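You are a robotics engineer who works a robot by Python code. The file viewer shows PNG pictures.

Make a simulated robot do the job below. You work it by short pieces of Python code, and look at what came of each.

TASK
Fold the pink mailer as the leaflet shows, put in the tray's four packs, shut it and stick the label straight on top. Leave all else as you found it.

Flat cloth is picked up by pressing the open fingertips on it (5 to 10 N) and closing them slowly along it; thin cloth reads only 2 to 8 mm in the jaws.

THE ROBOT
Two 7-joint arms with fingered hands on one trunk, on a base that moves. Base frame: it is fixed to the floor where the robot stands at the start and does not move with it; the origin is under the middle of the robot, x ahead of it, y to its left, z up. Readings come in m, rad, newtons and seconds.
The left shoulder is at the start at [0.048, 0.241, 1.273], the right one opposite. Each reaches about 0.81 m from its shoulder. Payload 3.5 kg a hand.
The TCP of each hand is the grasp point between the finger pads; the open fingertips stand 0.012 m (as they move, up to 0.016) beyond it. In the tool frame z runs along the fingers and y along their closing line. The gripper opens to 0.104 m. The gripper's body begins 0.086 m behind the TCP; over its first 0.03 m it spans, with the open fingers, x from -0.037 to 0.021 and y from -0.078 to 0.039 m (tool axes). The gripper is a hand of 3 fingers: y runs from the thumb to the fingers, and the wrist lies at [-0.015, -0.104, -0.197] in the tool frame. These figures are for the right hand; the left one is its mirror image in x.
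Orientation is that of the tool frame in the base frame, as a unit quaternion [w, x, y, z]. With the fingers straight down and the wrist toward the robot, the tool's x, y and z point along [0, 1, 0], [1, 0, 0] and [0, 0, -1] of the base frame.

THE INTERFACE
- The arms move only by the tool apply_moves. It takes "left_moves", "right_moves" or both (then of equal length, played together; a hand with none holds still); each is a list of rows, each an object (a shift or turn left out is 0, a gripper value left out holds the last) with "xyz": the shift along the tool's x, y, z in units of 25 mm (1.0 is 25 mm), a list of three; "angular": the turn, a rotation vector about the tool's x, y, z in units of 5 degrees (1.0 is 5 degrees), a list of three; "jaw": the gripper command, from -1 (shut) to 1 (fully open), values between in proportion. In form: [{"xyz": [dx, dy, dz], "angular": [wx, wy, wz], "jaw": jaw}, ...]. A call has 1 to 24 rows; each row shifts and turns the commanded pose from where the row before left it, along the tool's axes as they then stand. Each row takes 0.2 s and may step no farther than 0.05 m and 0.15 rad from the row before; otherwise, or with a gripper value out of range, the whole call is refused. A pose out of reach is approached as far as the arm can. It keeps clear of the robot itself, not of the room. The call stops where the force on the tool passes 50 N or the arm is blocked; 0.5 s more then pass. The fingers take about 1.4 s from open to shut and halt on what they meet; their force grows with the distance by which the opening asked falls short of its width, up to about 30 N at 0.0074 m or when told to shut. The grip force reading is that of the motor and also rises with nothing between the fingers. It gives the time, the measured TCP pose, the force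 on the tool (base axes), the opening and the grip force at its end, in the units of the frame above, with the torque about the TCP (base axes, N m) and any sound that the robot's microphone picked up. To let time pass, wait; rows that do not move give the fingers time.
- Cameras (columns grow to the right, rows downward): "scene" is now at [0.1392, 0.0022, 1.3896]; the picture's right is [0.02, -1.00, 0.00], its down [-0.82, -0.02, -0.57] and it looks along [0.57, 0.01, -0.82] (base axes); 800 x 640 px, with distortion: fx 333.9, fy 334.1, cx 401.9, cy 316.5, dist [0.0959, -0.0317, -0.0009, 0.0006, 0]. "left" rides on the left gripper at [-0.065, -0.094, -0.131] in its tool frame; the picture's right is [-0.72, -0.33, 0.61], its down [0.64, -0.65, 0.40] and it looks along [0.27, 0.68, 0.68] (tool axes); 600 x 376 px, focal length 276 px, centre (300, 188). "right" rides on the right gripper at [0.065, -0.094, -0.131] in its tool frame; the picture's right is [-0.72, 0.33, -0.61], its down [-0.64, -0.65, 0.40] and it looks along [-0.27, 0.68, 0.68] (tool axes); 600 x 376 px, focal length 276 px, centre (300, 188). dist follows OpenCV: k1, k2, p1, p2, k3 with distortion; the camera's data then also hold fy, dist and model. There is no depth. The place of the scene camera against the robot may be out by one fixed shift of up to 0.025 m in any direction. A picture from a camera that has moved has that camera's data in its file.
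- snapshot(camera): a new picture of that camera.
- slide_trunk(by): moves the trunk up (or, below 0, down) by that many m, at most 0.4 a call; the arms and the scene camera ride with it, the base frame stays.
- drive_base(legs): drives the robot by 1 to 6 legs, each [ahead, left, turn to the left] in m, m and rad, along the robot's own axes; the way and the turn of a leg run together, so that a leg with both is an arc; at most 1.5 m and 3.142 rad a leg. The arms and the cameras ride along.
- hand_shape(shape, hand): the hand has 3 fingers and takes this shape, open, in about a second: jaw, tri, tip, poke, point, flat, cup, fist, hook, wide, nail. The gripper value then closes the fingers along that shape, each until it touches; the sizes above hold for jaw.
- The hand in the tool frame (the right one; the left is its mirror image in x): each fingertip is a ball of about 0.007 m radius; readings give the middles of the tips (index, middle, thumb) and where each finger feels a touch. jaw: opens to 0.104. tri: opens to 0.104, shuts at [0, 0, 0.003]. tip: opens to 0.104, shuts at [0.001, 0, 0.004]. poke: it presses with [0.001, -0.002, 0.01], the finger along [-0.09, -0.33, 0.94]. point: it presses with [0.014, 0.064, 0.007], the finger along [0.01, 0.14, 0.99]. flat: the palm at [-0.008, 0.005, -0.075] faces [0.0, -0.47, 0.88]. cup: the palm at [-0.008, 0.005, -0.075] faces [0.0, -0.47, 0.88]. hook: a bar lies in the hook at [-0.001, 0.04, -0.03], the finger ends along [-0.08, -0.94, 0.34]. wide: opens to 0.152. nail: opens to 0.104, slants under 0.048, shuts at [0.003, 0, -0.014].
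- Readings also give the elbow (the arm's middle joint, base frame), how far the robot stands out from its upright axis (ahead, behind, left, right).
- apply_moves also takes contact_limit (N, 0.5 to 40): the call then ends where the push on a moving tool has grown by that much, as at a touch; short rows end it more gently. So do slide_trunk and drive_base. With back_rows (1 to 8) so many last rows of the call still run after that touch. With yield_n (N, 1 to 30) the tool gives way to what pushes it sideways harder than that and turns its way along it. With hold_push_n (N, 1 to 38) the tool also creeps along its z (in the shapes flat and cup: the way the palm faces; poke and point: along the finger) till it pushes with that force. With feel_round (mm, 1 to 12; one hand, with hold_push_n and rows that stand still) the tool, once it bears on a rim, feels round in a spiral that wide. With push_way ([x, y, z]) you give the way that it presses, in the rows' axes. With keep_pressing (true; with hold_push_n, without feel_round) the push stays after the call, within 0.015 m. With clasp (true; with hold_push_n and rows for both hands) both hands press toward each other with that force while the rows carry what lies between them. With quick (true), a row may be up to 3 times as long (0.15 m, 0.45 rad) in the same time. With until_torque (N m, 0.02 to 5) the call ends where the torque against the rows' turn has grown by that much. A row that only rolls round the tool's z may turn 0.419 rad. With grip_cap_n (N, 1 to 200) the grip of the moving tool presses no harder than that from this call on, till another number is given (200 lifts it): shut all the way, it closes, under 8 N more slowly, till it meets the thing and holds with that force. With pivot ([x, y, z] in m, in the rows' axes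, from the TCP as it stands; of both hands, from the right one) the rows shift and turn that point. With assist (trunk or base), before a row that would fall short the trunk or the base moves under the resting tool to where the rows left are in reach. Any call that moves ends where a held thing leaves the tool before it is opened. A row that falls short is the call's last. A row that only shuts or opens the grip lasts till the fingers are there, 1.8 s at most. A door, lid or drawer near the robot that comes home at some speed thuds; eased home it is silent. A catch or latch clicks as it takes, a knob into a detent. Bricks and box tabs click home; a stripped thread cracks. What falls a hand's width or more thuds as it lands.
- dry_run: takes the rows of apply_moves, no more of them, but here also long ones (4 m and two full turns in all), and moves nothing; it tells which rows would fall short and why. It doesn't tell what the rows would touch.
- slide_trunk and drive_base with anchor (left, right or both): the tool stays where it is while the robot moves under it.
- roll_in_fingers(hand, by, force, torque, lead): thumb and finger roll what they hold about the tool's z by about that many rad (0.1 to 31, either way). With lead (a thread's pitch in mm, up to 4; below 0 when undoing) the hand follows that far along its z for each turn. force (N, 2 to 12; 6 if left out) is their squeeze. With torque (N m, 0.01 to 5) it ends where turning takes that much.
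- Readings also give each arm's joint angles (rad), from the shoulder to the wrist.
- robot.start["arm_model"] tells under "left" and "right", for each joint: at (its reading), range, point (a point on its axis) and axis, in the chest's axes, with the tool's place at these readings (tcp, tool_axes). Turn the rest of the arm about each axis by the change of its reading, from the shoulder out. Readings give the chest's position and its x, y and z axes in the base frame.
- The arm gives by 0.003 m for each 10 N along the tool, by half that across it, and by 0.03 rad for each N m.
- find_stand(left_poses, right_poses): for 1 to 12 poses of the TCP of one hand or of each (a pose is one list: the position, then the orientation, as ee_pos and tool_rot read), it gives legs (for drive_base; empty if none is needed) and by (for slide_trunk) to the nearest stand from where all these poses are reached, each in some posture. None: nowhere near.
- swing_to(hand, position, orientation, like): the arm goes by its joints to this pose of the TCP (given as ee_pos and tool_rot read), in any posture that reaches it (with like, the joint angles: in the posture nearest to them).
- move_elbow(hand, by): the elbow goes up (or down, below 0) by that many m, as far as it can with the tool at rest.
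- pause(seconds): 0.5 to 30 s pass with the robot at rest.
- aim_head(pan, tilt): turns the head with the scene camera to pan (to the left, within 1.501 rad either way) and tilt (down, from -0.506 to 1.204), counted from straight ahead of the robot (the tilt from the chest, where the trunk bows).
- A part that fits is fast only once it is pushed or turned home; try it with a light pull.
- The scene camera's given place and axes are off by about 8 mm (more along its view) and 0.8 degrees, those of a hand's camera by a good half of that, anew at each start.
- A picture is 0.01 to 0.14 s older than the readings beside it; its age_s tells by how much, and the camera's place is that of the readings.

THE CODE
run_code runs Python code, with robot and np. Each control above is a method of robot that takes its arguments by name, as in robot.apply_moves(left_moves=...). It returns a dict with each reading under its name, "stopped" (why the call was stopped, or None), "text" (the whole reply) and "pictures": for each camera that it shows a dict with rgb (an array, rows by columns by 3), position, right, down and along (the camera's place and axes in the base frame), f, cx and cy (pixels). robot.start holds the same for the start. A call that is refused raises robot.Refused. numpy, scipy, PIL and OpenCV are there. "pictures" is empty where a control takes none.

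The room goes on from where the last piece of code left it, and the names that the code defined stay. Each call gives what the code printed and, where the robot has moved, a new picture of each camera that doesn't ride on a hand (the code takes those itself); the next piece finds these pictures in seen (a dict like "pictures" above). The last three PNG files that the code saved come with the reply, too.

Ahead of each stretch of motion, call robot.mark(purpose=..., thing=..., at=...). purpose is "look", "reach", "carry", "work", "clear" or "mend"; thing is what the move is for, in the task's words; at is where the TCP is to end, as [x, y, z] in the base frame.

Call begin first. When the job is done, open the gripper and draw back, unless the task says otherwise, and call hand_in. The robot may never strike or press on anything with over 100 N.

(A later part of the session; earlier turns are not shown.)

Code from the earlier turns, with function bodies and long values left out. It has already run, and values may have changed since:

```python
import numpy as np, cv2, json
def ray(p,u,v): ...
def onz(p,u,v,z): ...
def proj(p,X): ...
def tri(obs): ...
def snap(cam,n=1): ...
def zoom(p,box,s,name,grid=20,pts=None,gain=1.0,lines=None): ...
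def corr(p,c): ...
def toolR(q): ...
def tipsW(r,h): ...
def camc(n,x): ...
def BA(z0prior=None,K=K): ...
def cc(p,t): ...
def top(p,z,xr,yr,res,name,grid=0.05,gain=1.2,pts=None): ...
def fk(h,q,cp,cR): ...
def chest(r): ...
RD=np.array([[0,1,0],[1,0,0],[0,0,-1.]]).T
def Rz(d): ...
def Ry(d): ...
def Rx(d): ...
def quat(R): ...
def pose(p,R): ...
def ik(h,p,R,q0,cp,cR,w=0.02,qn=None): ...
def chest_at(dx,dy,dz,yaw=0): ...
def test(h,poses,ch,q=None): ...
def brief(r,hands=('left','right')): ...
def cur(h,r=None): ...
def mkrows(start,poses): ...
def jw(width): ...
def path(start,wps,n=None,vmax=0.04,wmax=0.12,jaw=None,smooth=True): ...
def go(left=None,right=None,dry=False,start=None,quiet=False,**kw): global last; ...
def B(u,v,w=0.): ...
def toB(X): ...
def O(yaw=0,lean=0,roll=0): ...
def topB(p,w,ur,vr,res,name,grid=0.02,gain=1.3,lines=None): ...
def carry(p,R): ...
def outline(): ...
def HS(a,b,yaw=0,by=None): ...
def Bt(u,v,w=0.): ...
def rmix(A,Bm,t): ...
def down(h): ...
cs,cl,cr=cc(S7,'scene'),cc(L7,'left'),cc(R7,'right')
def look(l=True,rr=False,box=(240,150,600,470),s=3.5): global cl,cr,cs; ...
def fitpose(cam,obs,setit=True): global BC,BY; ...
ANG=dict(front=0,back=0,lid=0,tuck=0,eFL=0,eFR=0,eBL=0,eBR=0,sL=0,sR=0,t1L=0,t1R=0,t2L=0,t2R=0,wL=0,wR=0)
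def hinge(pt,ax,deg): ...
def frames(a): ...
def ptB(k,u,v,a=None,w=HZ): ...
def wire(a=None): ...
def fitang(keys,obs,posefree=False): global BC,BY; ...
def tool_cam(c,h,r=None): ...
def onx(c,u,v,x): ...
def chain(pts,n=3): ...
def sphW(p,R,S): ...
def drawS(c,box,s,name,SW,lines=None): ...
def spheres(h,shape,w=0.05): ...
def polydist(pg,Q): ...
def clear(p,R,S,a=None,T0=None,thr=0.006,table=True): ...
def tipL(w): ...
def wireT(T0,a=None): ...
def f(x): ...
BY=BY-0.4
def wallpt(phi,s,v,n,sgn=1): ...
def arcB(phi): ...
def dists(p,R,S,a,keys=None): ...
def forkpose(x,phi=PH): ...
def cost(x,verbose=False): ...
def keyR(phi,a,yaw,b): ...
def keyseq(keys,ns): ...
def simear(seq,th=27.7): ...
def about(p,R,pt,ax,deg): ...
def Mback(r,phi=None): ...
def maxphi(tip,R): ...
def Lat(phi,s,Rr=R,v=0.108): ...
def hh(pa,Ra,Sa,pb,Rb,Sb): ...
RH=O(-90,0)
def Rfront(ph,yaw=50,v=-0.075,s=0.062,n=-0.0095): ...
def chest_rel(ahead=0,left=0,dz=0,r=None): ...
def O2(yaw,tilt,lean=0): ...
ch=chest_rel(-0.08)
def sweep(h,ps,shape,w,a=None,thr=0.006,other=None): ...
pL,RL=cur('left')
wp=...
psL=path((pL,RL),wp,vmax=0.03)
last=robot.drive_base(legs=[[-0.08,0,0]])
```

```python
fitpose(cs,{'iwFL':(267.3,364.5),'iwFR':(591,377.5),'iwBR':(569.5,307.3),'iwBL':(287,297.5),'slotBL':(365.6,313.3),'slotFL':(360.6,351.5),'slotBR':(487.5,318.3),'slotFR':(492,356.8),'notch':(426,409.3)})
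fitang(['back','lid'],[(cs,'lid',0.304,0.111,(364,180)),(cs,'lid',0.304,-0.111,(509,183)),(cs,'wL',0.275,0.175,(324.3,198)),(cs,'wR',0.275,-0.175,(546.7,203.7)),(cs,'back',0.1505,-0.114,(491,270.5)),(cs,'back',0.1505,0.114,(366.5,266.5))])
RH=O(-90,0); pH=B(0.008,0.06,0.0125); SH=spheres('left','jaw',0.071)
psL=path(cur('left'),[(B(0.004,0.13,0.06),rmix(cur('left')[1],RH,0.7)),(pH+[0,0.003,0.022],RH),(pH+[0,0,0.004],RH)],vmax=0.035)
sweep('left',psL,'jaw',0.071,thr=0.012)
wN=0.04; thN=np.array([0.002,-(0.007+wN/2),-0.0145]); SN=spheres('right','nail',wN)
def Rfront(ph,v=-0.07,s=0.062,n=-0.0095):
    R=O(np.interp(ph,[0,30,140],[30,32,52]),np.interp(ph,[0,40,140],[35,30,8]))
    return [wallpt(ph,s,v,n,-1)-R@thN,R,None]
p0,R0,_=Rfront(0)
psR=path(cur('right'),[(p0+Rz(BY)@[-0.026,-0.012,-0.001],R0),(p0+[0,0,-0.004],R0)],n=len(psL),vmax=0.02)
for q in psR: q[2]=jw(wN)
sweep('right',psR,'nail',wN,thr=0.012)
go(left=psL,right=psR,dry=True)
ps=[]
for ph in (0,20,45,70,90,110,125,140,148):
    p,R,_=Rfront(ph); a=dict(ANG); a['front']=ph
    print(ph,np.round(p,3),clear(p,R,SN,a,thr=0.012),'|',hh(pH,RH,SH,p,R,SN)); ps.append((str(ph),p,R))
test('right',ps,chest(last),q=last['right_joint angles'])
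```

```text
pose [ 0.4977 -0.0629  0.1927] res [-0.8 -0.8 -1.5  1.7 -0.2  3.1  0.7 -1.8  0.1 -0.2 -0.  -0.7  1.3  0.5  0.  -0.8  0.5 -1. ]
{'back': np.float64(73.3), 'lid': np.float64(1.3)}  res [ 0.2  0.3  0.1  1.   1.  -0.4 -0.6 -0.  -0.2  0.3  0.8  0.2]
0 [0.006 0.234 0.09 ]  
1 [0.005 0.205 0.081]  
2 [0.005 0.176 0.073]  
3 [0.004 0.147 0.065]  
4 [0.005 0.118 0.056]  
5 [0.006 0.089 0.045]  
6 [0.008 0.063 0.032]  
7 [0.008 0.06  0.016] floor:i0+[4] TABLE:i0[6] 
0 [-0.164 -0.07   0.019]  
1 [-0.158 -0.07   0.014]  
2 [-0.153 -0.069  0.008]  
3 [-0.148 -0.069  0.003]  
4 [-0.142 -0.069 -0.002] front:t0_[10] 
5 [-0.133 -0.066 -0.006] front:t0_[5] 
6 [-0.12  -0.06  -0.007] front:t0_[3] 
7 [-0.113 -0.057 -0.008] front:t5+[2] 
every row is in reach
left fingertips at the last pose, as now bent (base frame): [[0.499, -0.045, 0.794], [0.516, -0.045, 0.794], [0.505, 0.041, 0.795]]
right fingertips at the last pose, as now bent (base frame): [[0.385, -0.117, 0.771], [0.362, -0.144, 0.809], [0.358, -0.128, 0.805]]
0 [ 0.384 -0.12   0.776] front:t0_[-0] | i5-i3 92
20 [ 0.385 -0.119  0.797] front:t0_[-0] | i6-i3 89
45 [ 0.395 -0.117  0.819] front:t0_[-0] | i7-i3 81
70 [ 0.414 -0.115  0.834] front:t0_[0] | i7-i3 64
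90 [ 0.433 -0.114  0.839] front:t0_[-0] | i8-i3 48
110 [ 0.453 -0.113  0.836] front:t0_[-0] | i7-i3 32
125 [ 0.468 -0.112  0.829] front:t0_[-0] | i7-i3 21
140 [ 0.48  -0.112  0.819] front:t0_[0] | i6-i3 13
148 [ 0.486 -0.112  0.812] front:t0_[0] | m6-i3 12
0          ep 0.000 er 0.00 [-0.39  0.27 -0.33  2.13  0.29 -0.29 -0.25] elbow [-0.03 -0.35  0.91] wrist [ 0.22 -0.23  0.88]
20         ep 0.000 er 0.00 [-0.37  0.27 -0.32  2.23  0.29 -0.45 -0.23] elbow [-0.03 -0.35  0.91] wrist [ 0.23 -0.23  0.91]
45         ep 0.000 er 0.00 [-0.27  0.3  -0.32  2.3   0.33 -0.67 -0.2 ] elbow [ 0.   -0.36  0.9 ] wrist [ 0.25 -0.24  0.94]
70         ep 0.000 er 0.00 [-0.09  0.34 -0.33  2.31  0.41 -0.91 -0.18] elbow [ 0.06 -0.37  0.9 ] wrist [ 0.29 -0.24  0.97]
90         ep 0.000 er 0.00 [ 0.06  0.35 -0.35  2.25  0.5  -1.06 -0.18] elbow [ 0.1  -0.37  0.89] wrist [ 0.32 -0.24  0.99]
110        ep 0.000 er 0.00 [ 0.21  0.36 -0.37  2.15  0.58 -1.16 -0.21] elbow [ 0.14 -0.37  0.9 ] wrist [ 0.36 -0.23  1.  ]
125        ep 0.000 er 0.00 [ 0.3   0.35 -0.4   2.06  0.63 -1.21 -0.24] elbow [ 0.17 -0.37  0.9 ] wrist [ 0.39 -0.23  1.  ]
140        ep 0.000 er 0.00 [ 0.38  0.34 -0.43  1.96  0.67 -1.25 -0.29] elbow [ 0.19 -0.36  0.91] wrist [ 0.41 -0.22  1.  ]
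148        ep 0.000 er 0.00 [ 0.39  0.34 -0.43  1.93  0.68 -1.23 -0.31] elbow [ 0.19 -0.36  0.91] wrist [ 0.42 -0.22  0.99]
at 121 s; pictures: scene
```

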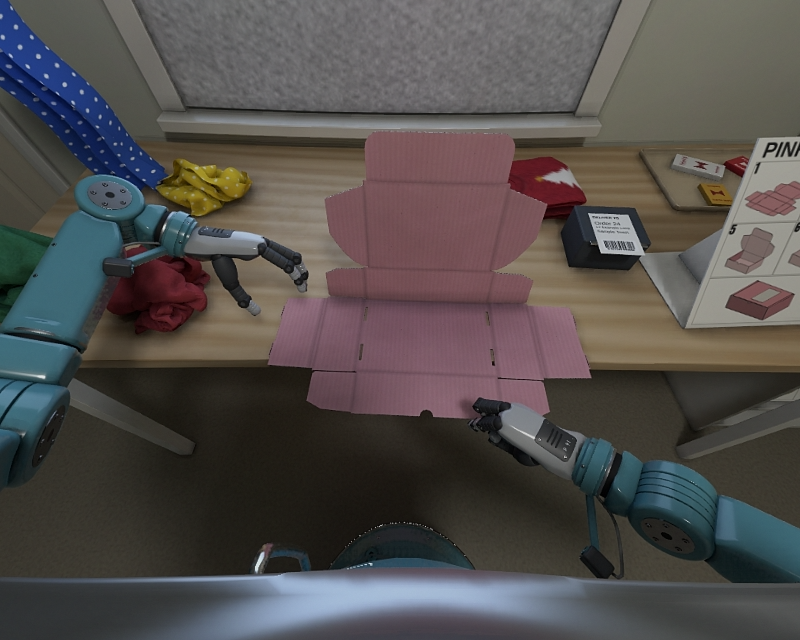

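```python
ANG['lid']=0; ANG['back']=74
pH=B(0.008,0.064,0.0125)
robot.mark(purpose='reach',thing='front wall of the pink mailer',at=[0.384,-0.128,0.772])
last=robot.hand_shape(shape='nail',hand='right')
print(last['right_fingertips'],last['right_gripper_width'])
VF=-0.078
p0,R0,_=Rfront(0,v=VF)
psL=path(cur('left'),[(B(0.004,0.13,0.06),rmix(cur('left')[1],RH,0.7)),(pH+[0,0.003,0.022],RH),(pH+[0,0,0.003],RH)],vmax=0.03)
psR=path(cur('right'),[(p0+Rz(BY)@[-0.028,-0.012,-0.002],R0),(p0+Rz(BY)@[-0.012,-0.005,-0.005],R0),(p0+Rz(BY)@[-0.002,0,-0.005],R0)],n=len(psL),vmax=0.02)
for q in psR: q[2]=jw(wN)
r=go(left=psL,right=psR)
print(r['right_fingertips'],r['left_fingertips'],r.get('right_touch'),r.get('left_touch'))
robot.mark(purpose='work',thing='floor of the pink mailer',at=[float(v) for v in pH])
last=robot.apply_moves(left_moves=[{}]*6,hold_push_n=18); brief(last,['left'])
print(last['left_fingertips'],last.get('left_touch'))
look(False,True,box=(230,120,630,460),s=3.5)
```

```text
[[0.0002, 0.053, 0.0046], [-0.0094, -0.0047, -0.0468], [0.0015, -0.0552, 0.0037]] 0.0927
t 124.6 stopped: None
left [ 0.5059 -0.0014  0.7978] [-0.001, 1.0, -0.001, -0.001] F [-1.1, -0.3, 1.4] M [0.01, 0.02, 0.05] w 0.0711 gf 0.1 q [0.838, 0.195, -0.726, 1.335, 1.103, -1.388, -0.96]
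right [ 0.3816 -0.1284  0.7712] [0.15, 0.477, 0.826, 0.259] F [0.4, -0.6, 0.6] M [0.0, -0.01, 0.01] w 0.0409 gf 0.1 q [-0.407, 0.269, -0.307, 2.122, 0.377, -0.274, -0.337]
  * left joints allow a turn about the tool's z of [1.047, -1.92]
  * right joints allow a turn about the tool's z of [0.349, -5.236]
[[0.0007, 0.0272, -0.0141], [-0.0094, -0.0047, -0.0468], [0.0017, -0.0279, -0.0151]] [[-0.0061, 0.0415, 0.0045], [0.0103, 0.0421, 0.0037], [-0.0008, -0.0443, 0.0034]] None None
t 126.0 stopped: None
left [ 0.5056 -0.001   0.7938] [0.003, 1.0, -0.001, 0.003] F [-2.9, 2.1, 17.2] M [0.05, 0.04, -0.04] w 0.069 gf 0.1 q [0.836, 0.19, -0.726, 1.318, 1.107, -1.374, -0.981]
  * left_mean force [-1.91, 1.09, 13.57]
  * left_touch [[-0.0103, 0.046, 0.0112], [0.0091, 0.0417, 0.0108], [-0.0039, -0.0496, 0.0109]]
  * right_mean force [-0.29, -0.08, -0.13]
  * left joints allow a turn about the tool's z of [0.873, -1.745]
[[-0.0059, 0.0436, 0.0042], [0.0097, 0.0407, 0.0028], [-0.0008, -0.0443, 0.0034]] [[-0.0103, 0.046, 0.0112], [0.0091, 0.0417, 0.0108], [-0.0039, -0.0496, 0.0109]]
at 126 s; pictures: scene, a.png, c.png
```

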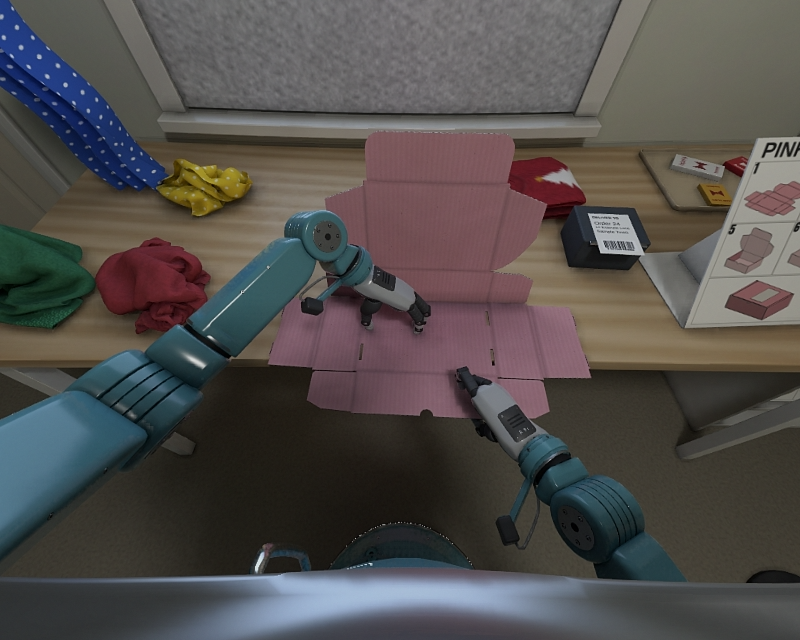

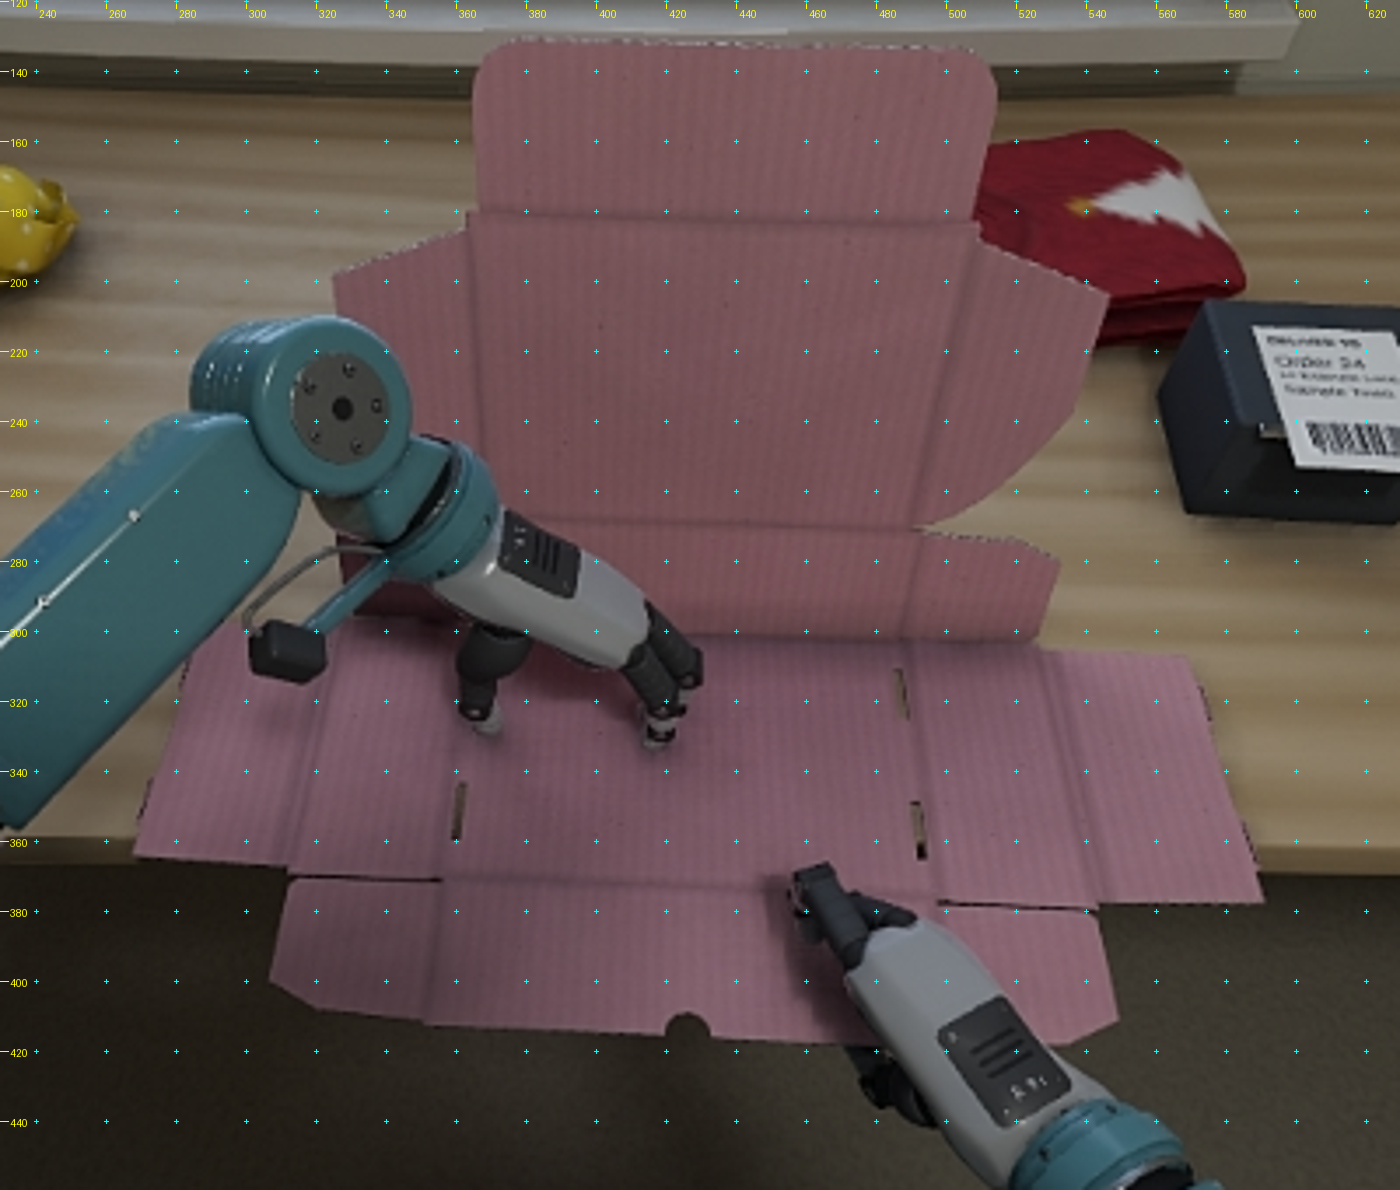

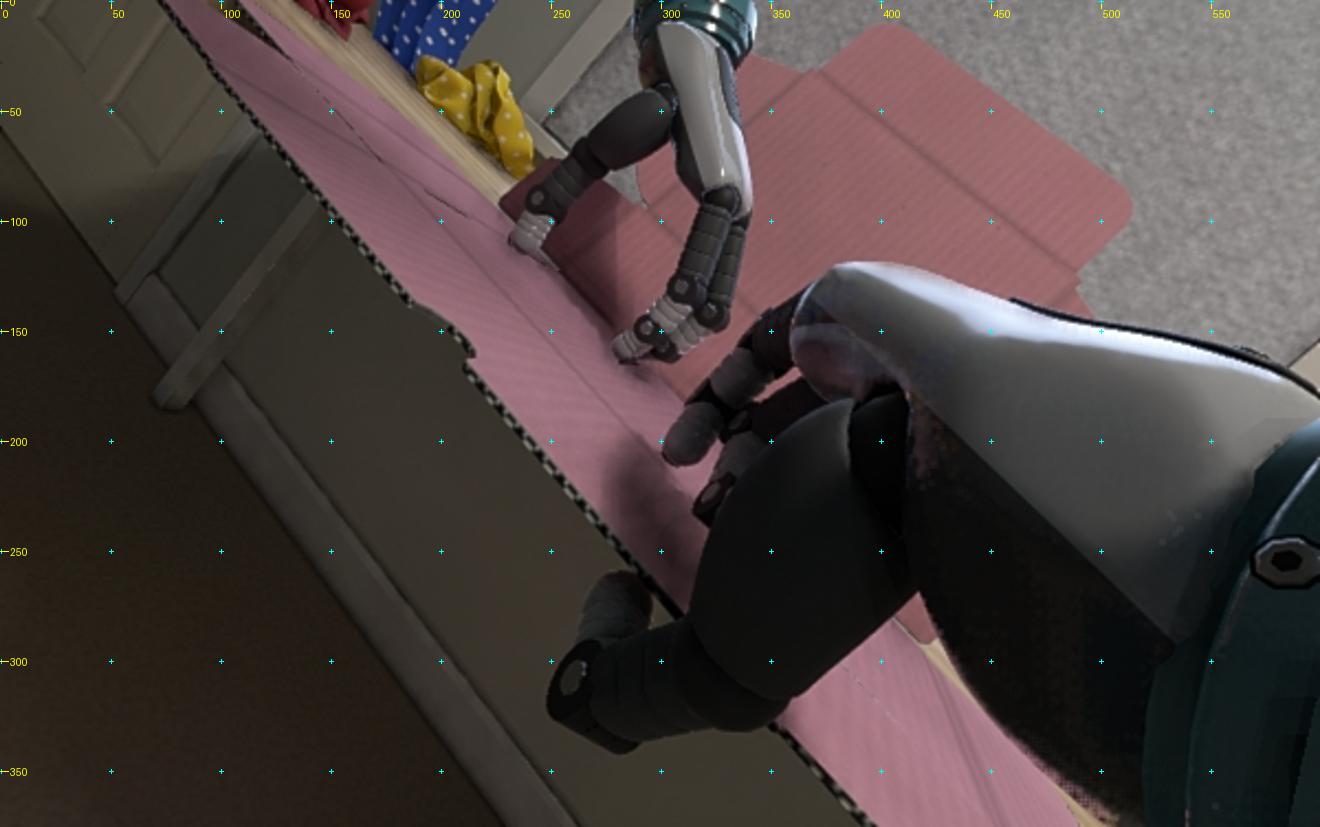

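```python
robot.mark(purpose='work',thing='front wall of the pink mailer',at=[float(v) for v in Rfront(143,v=VF)[0]])
ps=[Rfront(ph,v=VF,s=0.0615) for ph in (0,6,14,23,33,44,55,66,77)]
r=go(right=ps); print(r.get('right_touch'),r['left_ft_force'],r.get('left_touch'))
if r.get('right_touch') and r['stopped'] is None:
    ps=[Rfront(ph,v=VF,s=0.0615) for ph in (86,97,108,119,129,138,143)]
    r=go(right=ps); print(r.get('right_touch'),r['left_ft_force'],r.get('left_touch'))
look(True,True,box=(230,120,630,460),s=3.5)
```

```text
t 128.3 stopped: None
right [ 0.4197 -0.1251  0.8355] [0.079, 0.409, 0.892, 0.174] F [-2.8, 0.1, -4.5] M [0.04, -0.12, -0.02] w 0.042 gf 0.0 q [-0.066, 0.321, -0.281, 2.295, 0.489, -0.976, -0.239]
  * left_touch [[-0.0087, 0.043, 0.0122], None, [-0.0038, -0.0394, 0.0119]]
  * right_touch [None, None, [-0.0002, -0.0227, -0.0165]]
  * right joints allow a turn about the tool's z of [0.349, -5.061]
[None, None, [-0.0002, -0.0227, -0.0165]] [0.7, -2.6, 18.1] [[-0.0087, 0.043, 0.0122], None, [-0.0038, -0.0394, 0.0119]]
t 130.3 stopped: None
right [ 0.4839 -0.1175  0.8206] [0.023, 0.325, 0.943, 0.067] F [-2.4, 1.0, 2.6] M [-0.06, 0.02, -0.01] w 0.0417 gf 0.1 q [0.375, 0.326, -0.401, 1.955, 0.677, -1.26, -0.318]
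  * left_touch [[-0.0095, 0.0428, 0.0116], [0.007, 0.0411, 0.0122], [-0.0036, -0.0422, 0.0123]]
  * right_touch [None, None, [0.0021, -0.0223, -0.0075]]
  * right joints allow a turn about the tool's z of [0.873, -3.316]
[None, None, [0.0021, -0.0223, -0.0075]] [1.5, -1.4, 16.6] [[-0.0095, 0.0428, 0.0116], [0.007, 0.0411, 0.0122], [-0.0036, -0.0422, 0.0123]]
at 130 s; pictures: scene, a.png, b.png, c.png
```

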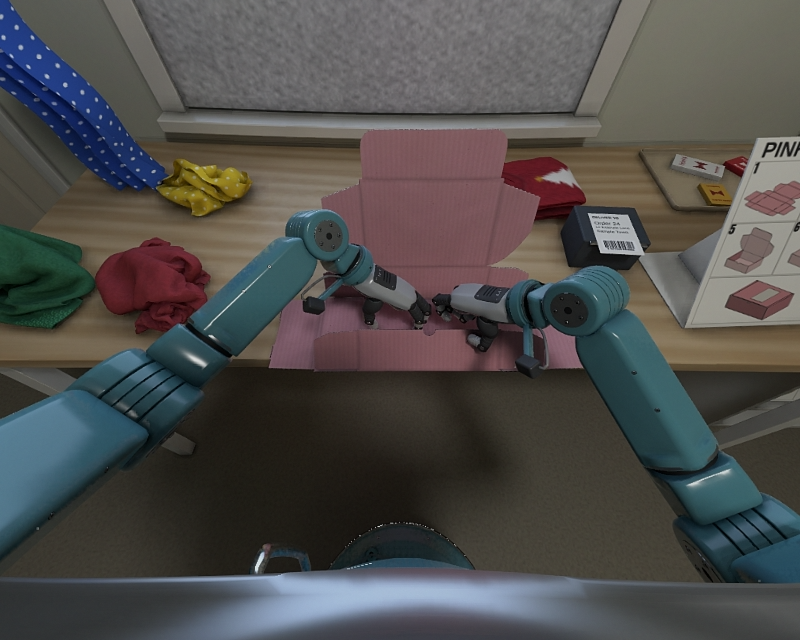

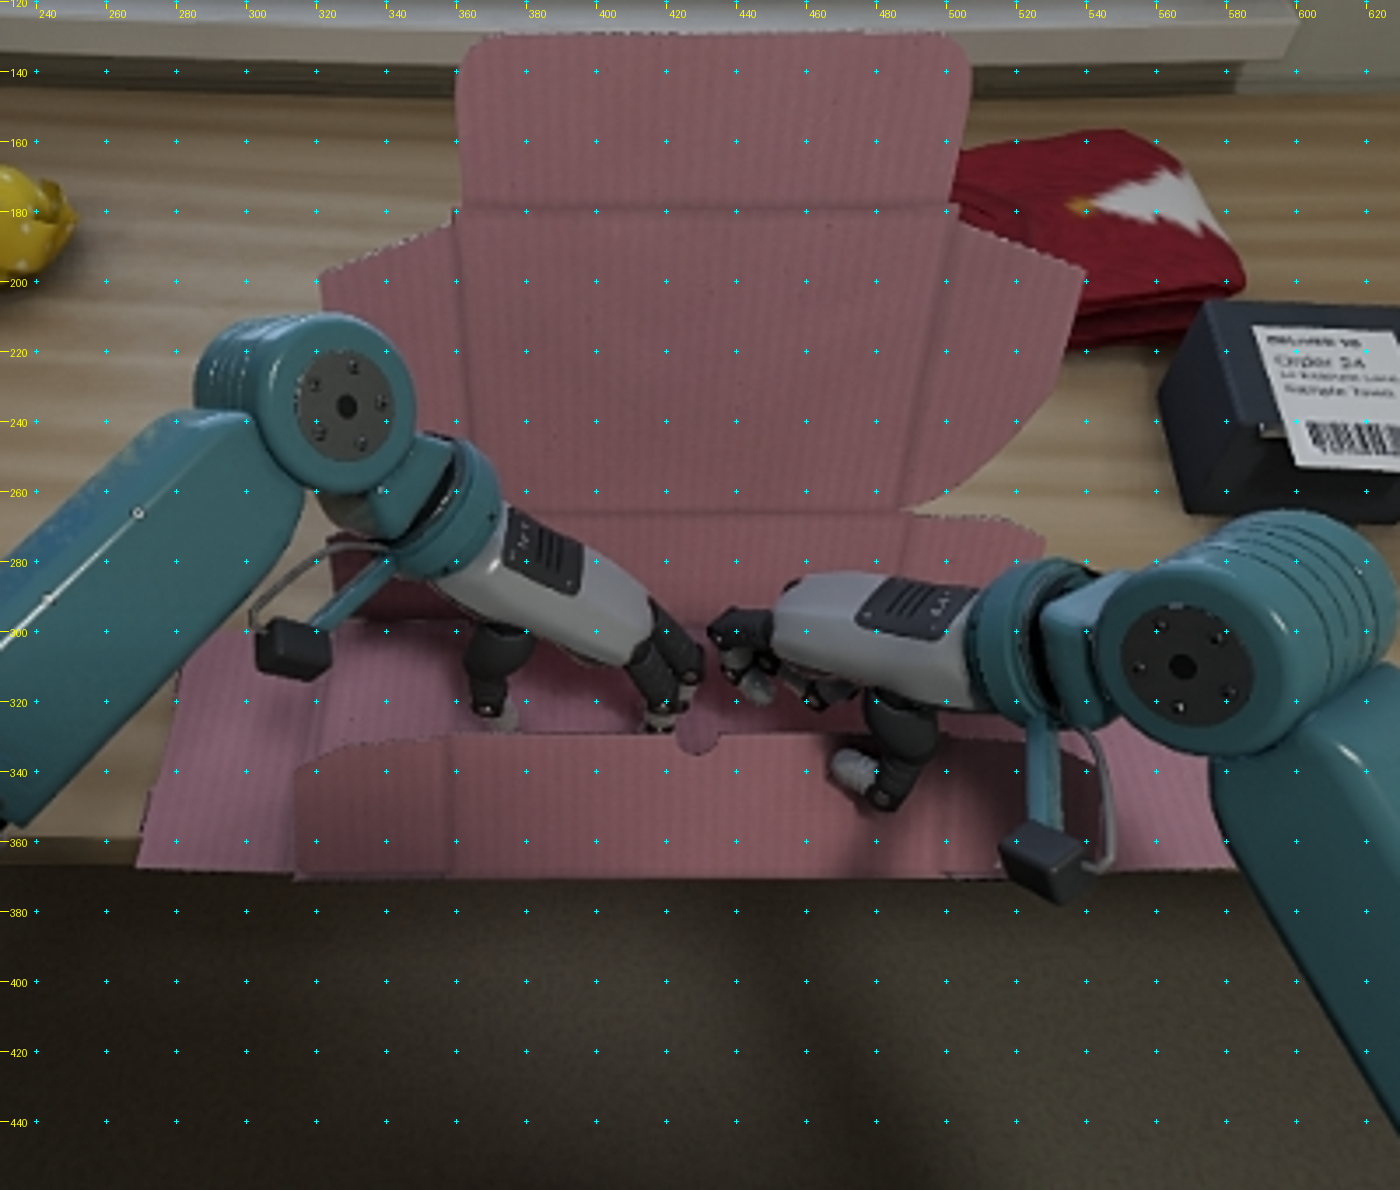

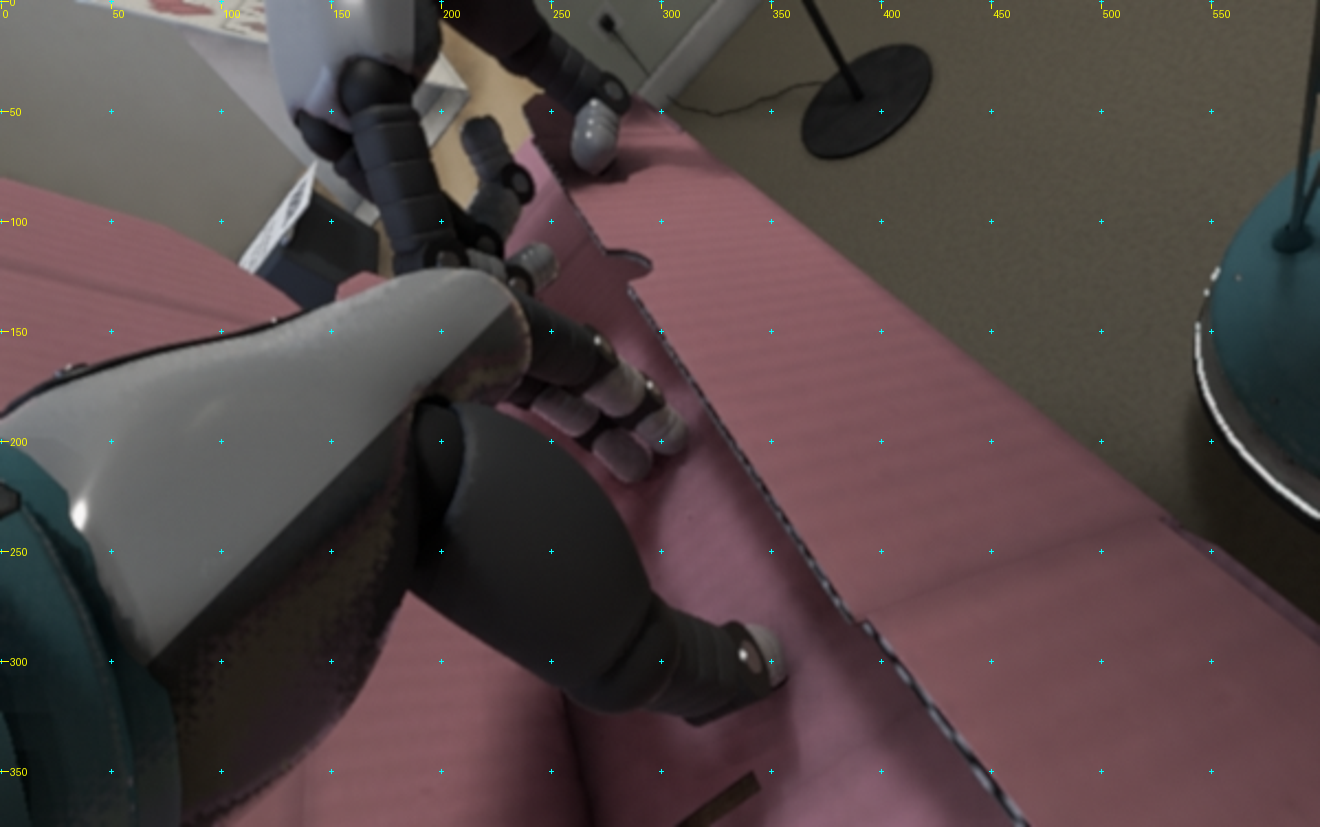

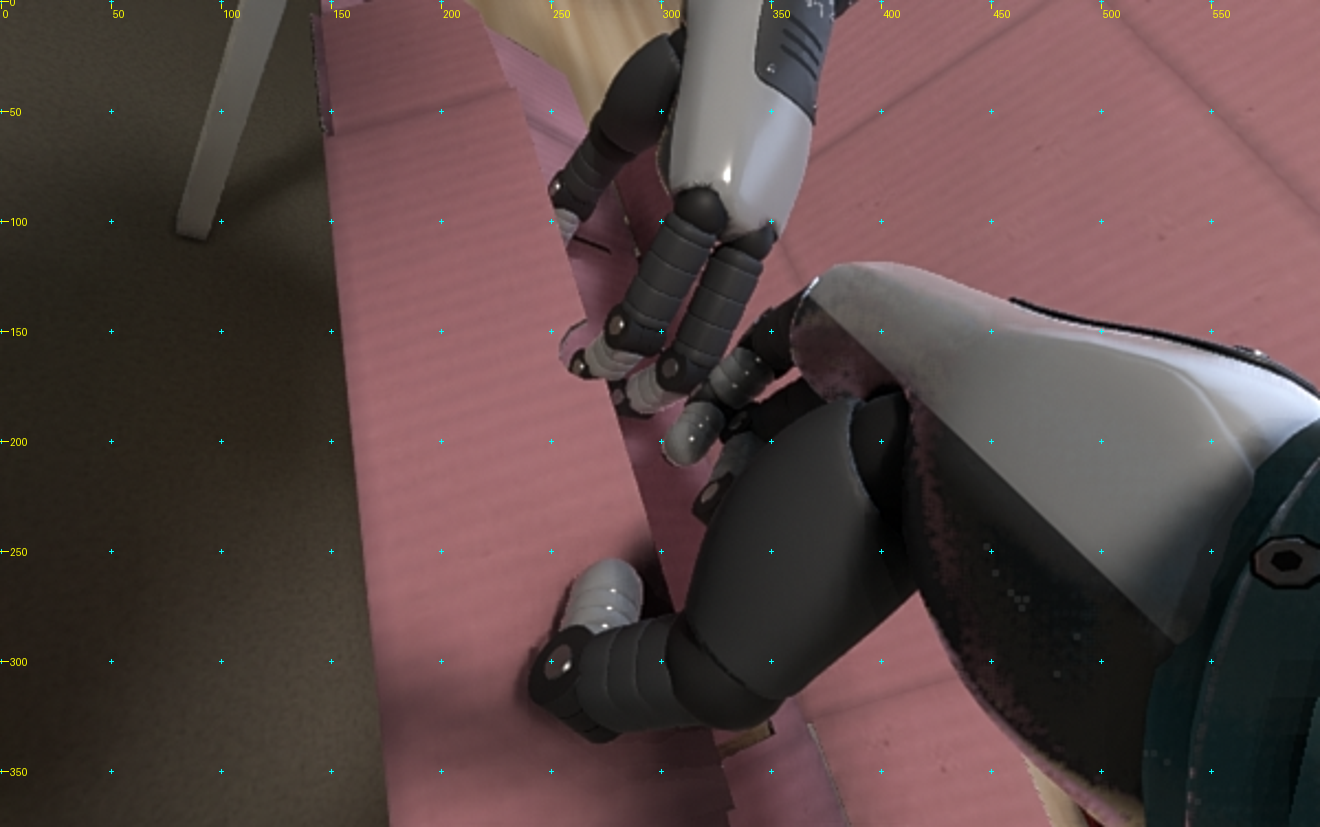

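```python
ANG['front']=138
obs=[(cs,'t2L',-0.0742,0.273,(268.3,367.3)),(cs,'front',-0.0787,0.1193,(356.5,370.5)),(cs,'front',-0.0787,-0.1193,(499.5,370)),(cs,'front',-0.1525,0.1193,(358,329.7)),(cs,'front',-0.1415,0,(429,335.3)),
(cs,'lid',0.304,0.111,(359.5,178.7)),(cs,'lid',0.304,-0.111,(502.5,178.5)),(cs,'wL',0.275,0.175,(320.7,197.5)),(cs,'wR',0.275,-0.175,(540,197)),(cs,'back',0.1505,-0.114,(487.5,265.5))]
fitang(['front','back'],obs,posefree=True)
zoom(cs,(230,120,630,460),3.5,'a.png',lines=wire())
zoom(cl,(0,0,600,376),2.2,'b.png',lines=wire()[:2],grid=50)
zoom(cr,(0,0,600,376),2.2,'c.png',lines=wire()[:2],grid=50)
p,R=cur('right'); t=toB(p+R@np.array(last['right_fingertips'][2])); print(t, np.degrees(np.arctan2(t[2]-0.002,-(t[0]+0.0787)))+np.degrees(np.arcsin(0.0095/np.hypot(t[2]-0.002,t[0]+0.0787))))
```

```text
{'front': np.float64(127.9), 'back': np.float64(73.2)} (array([ 0.5034, -0.0622,  0.78  ]), np.float64(2.775854682398254)) res [ 0.2  0.8  2.4 -0.7 -2.2 -0.2 -0.5 -0.3 -0.1  0.2  0.6  0.3  0.1  0.4  0.8 -0.  -0.9  0.4 -0.4  0.7]
[-0.0456 -0.0739  0.0528] 132.13339731566265
at 130 s; pictures: a.png, b.png, c.png
```

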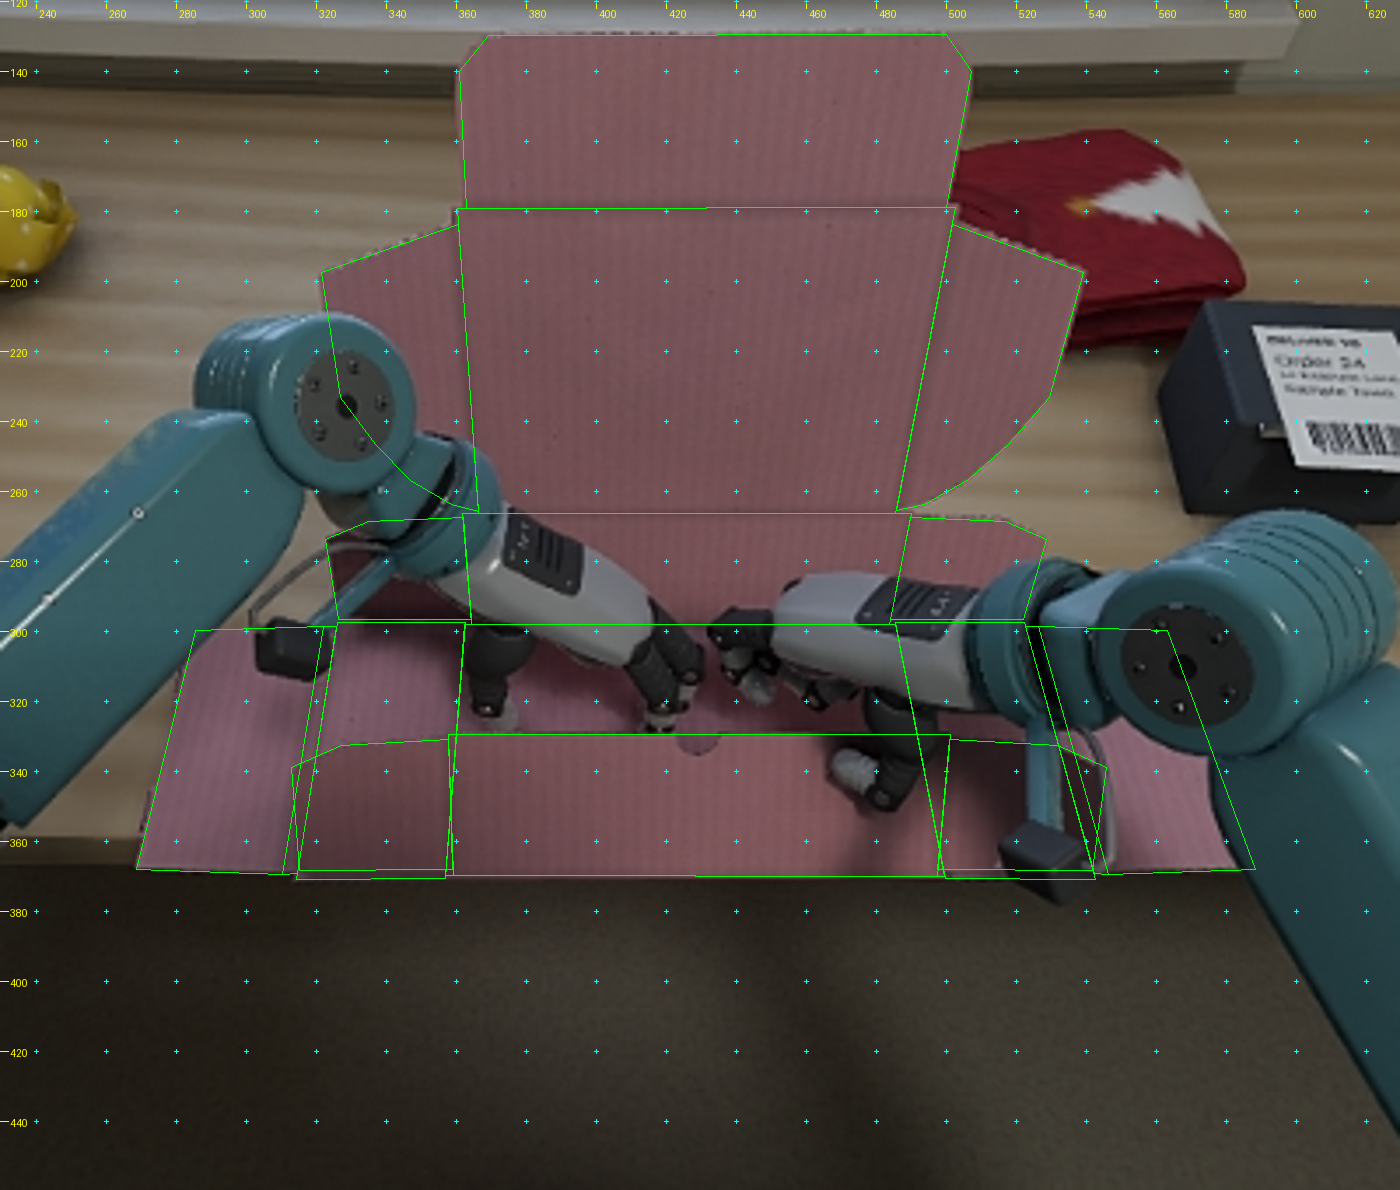

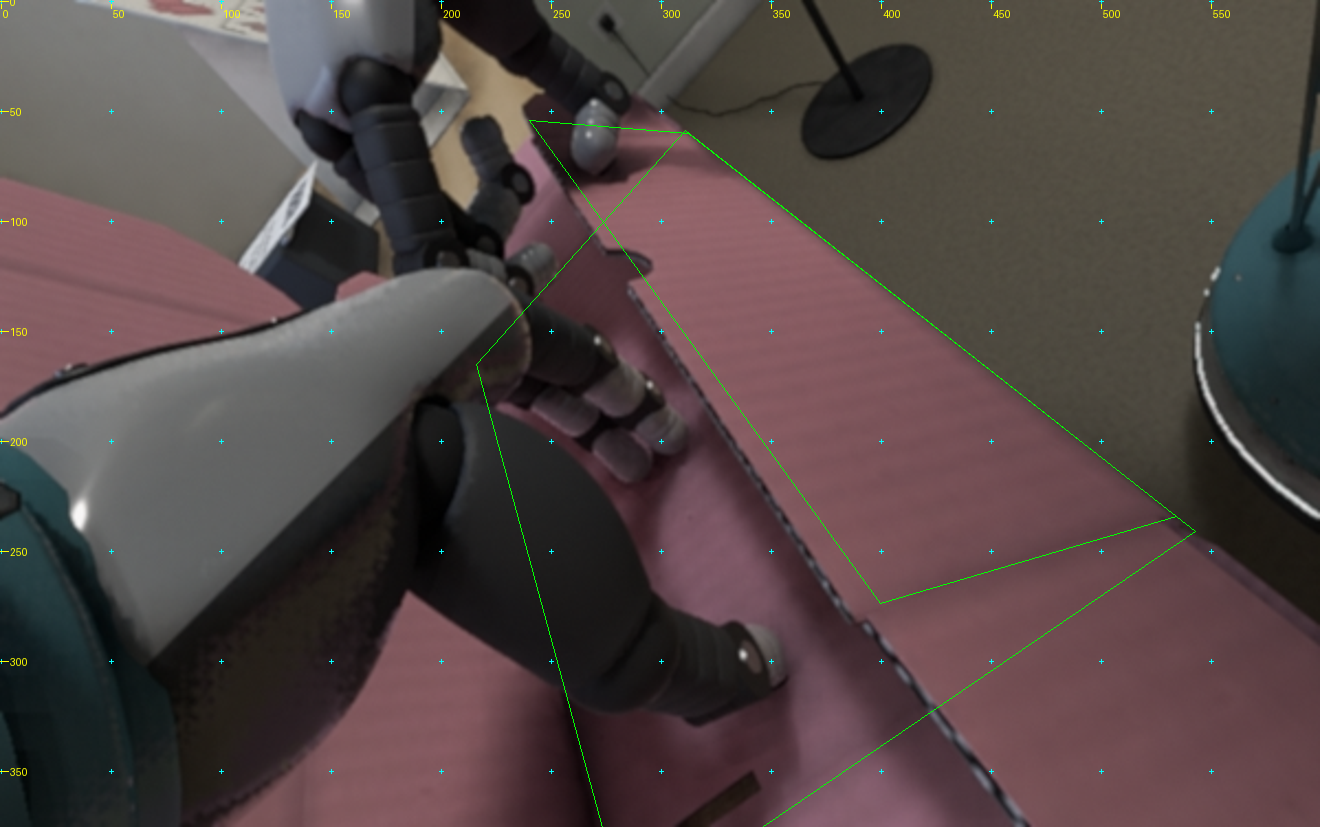

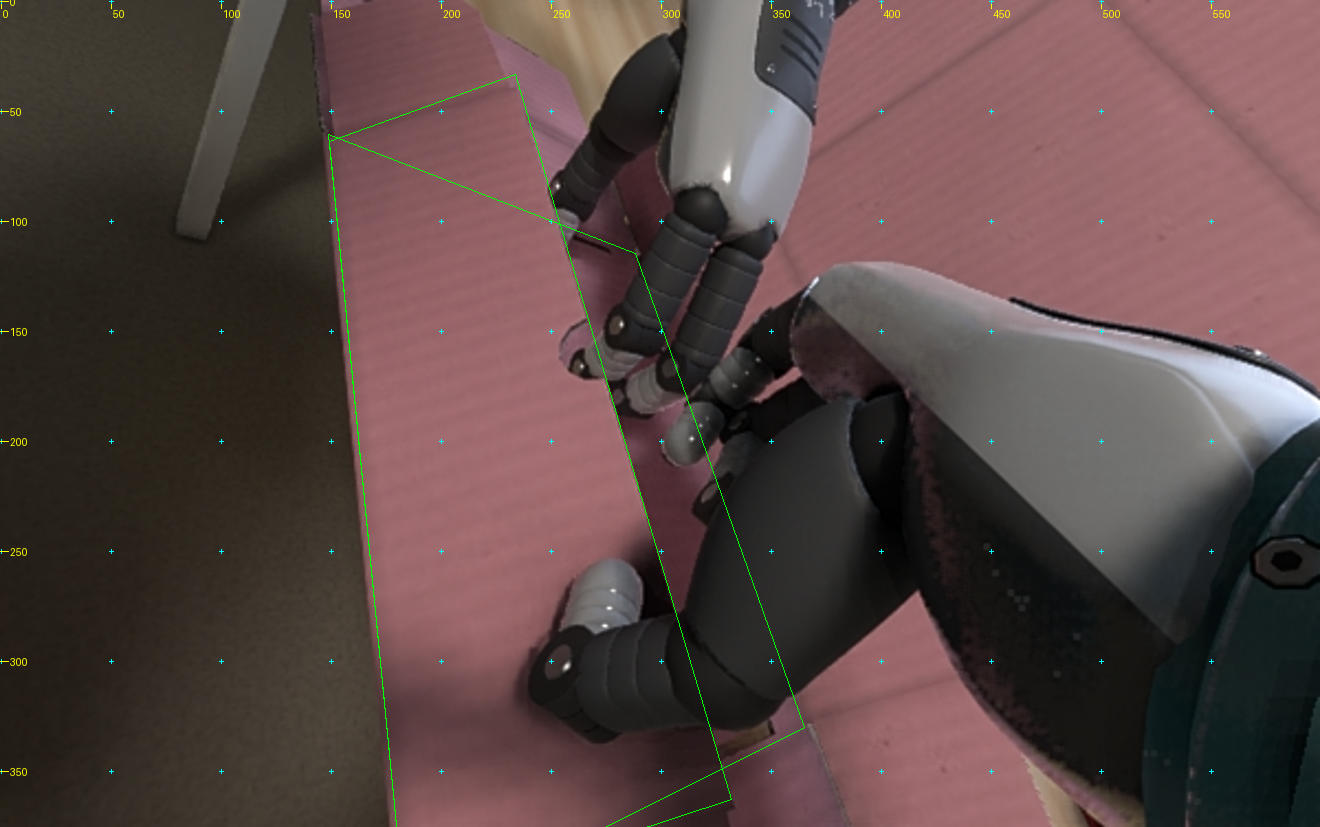

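```python
p,R=cur('right')
def Rf2(ph,R,v=-0.077,s=0.061,n=-0.0095): return [wallpt(ph,s,v,n,-1)-R@thN,R,None]
ps=[Rf2(ph,R) for ph in (137,142,145)]
a=dict(ANG); a['front']=145
print(clear(ps[-1][0],R,SN,a,thr=0.012),hh(*cur('left'),SH,ps[-1][0],R,SN),clear(*cur('left'),SH,a,thr=0.012))
r=go(right=ps+[ps[-1]]*14); print(r.get('right_touch'))
look(True,True,box=(230,120,630,460),s=3.5)
p,R=cur('right'); t=toB(p+R@np.array(last['right_fingertips'][2])); print(t, np.degrees(np.arctan2(t[2]-0.002,-(t[0]+0.0787)))+np.degrees(np.arcsin(0.0095/np.hypot(t[2]-0.002,t[0]+0.0787))))
ANG['front']=143
zoom(cl,(0,0,600,376),2.2,'b.png',lines=wire()[:2],grid=50)
zoom(cr,(0,0,600,376),2.2,'c.png',lines=wire()[:2],grid=50)
```

```text
front:t0_[-0] m6-i4 18 floor:i0+[4] front:i5+[8] TABLE:i0[6]
t 133.9 stopped: None
right [ 0.4907 -0.1181  0.8162] [0.024, 0.325, 0.943, 0.069] F [-5.3, 2.6, 7.8] M [-0.13, 0.06, -0.15] w 0.0411 gf 0.0 q [0.387, 0.325, -0.401, 1.92, 0.686, -1.244, -0.333]
  * left_mean force [2.85, -2.45, 16.1]
  * left_touch [[-0.0084, 0.0441, 0.0124], [0.0067, 0.0412, 0.0124], [-0.0037, -0.0419, 0.0107]]
  * right_mean force [-7.01, 1.82, 7.47]
  * right_touch [None, None, [0.0009, -0.0218, -0.0079]]
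  * right joints allow a turn about the tool's z of [0.873, -3.142]
[None, None, [0.0009, -0.0218, -0.0079]]
[-0.0374 -0.0757  0.0472] 141.3546598564468
at 134 s; pictures: scene, a.png, b.png, c.png
```

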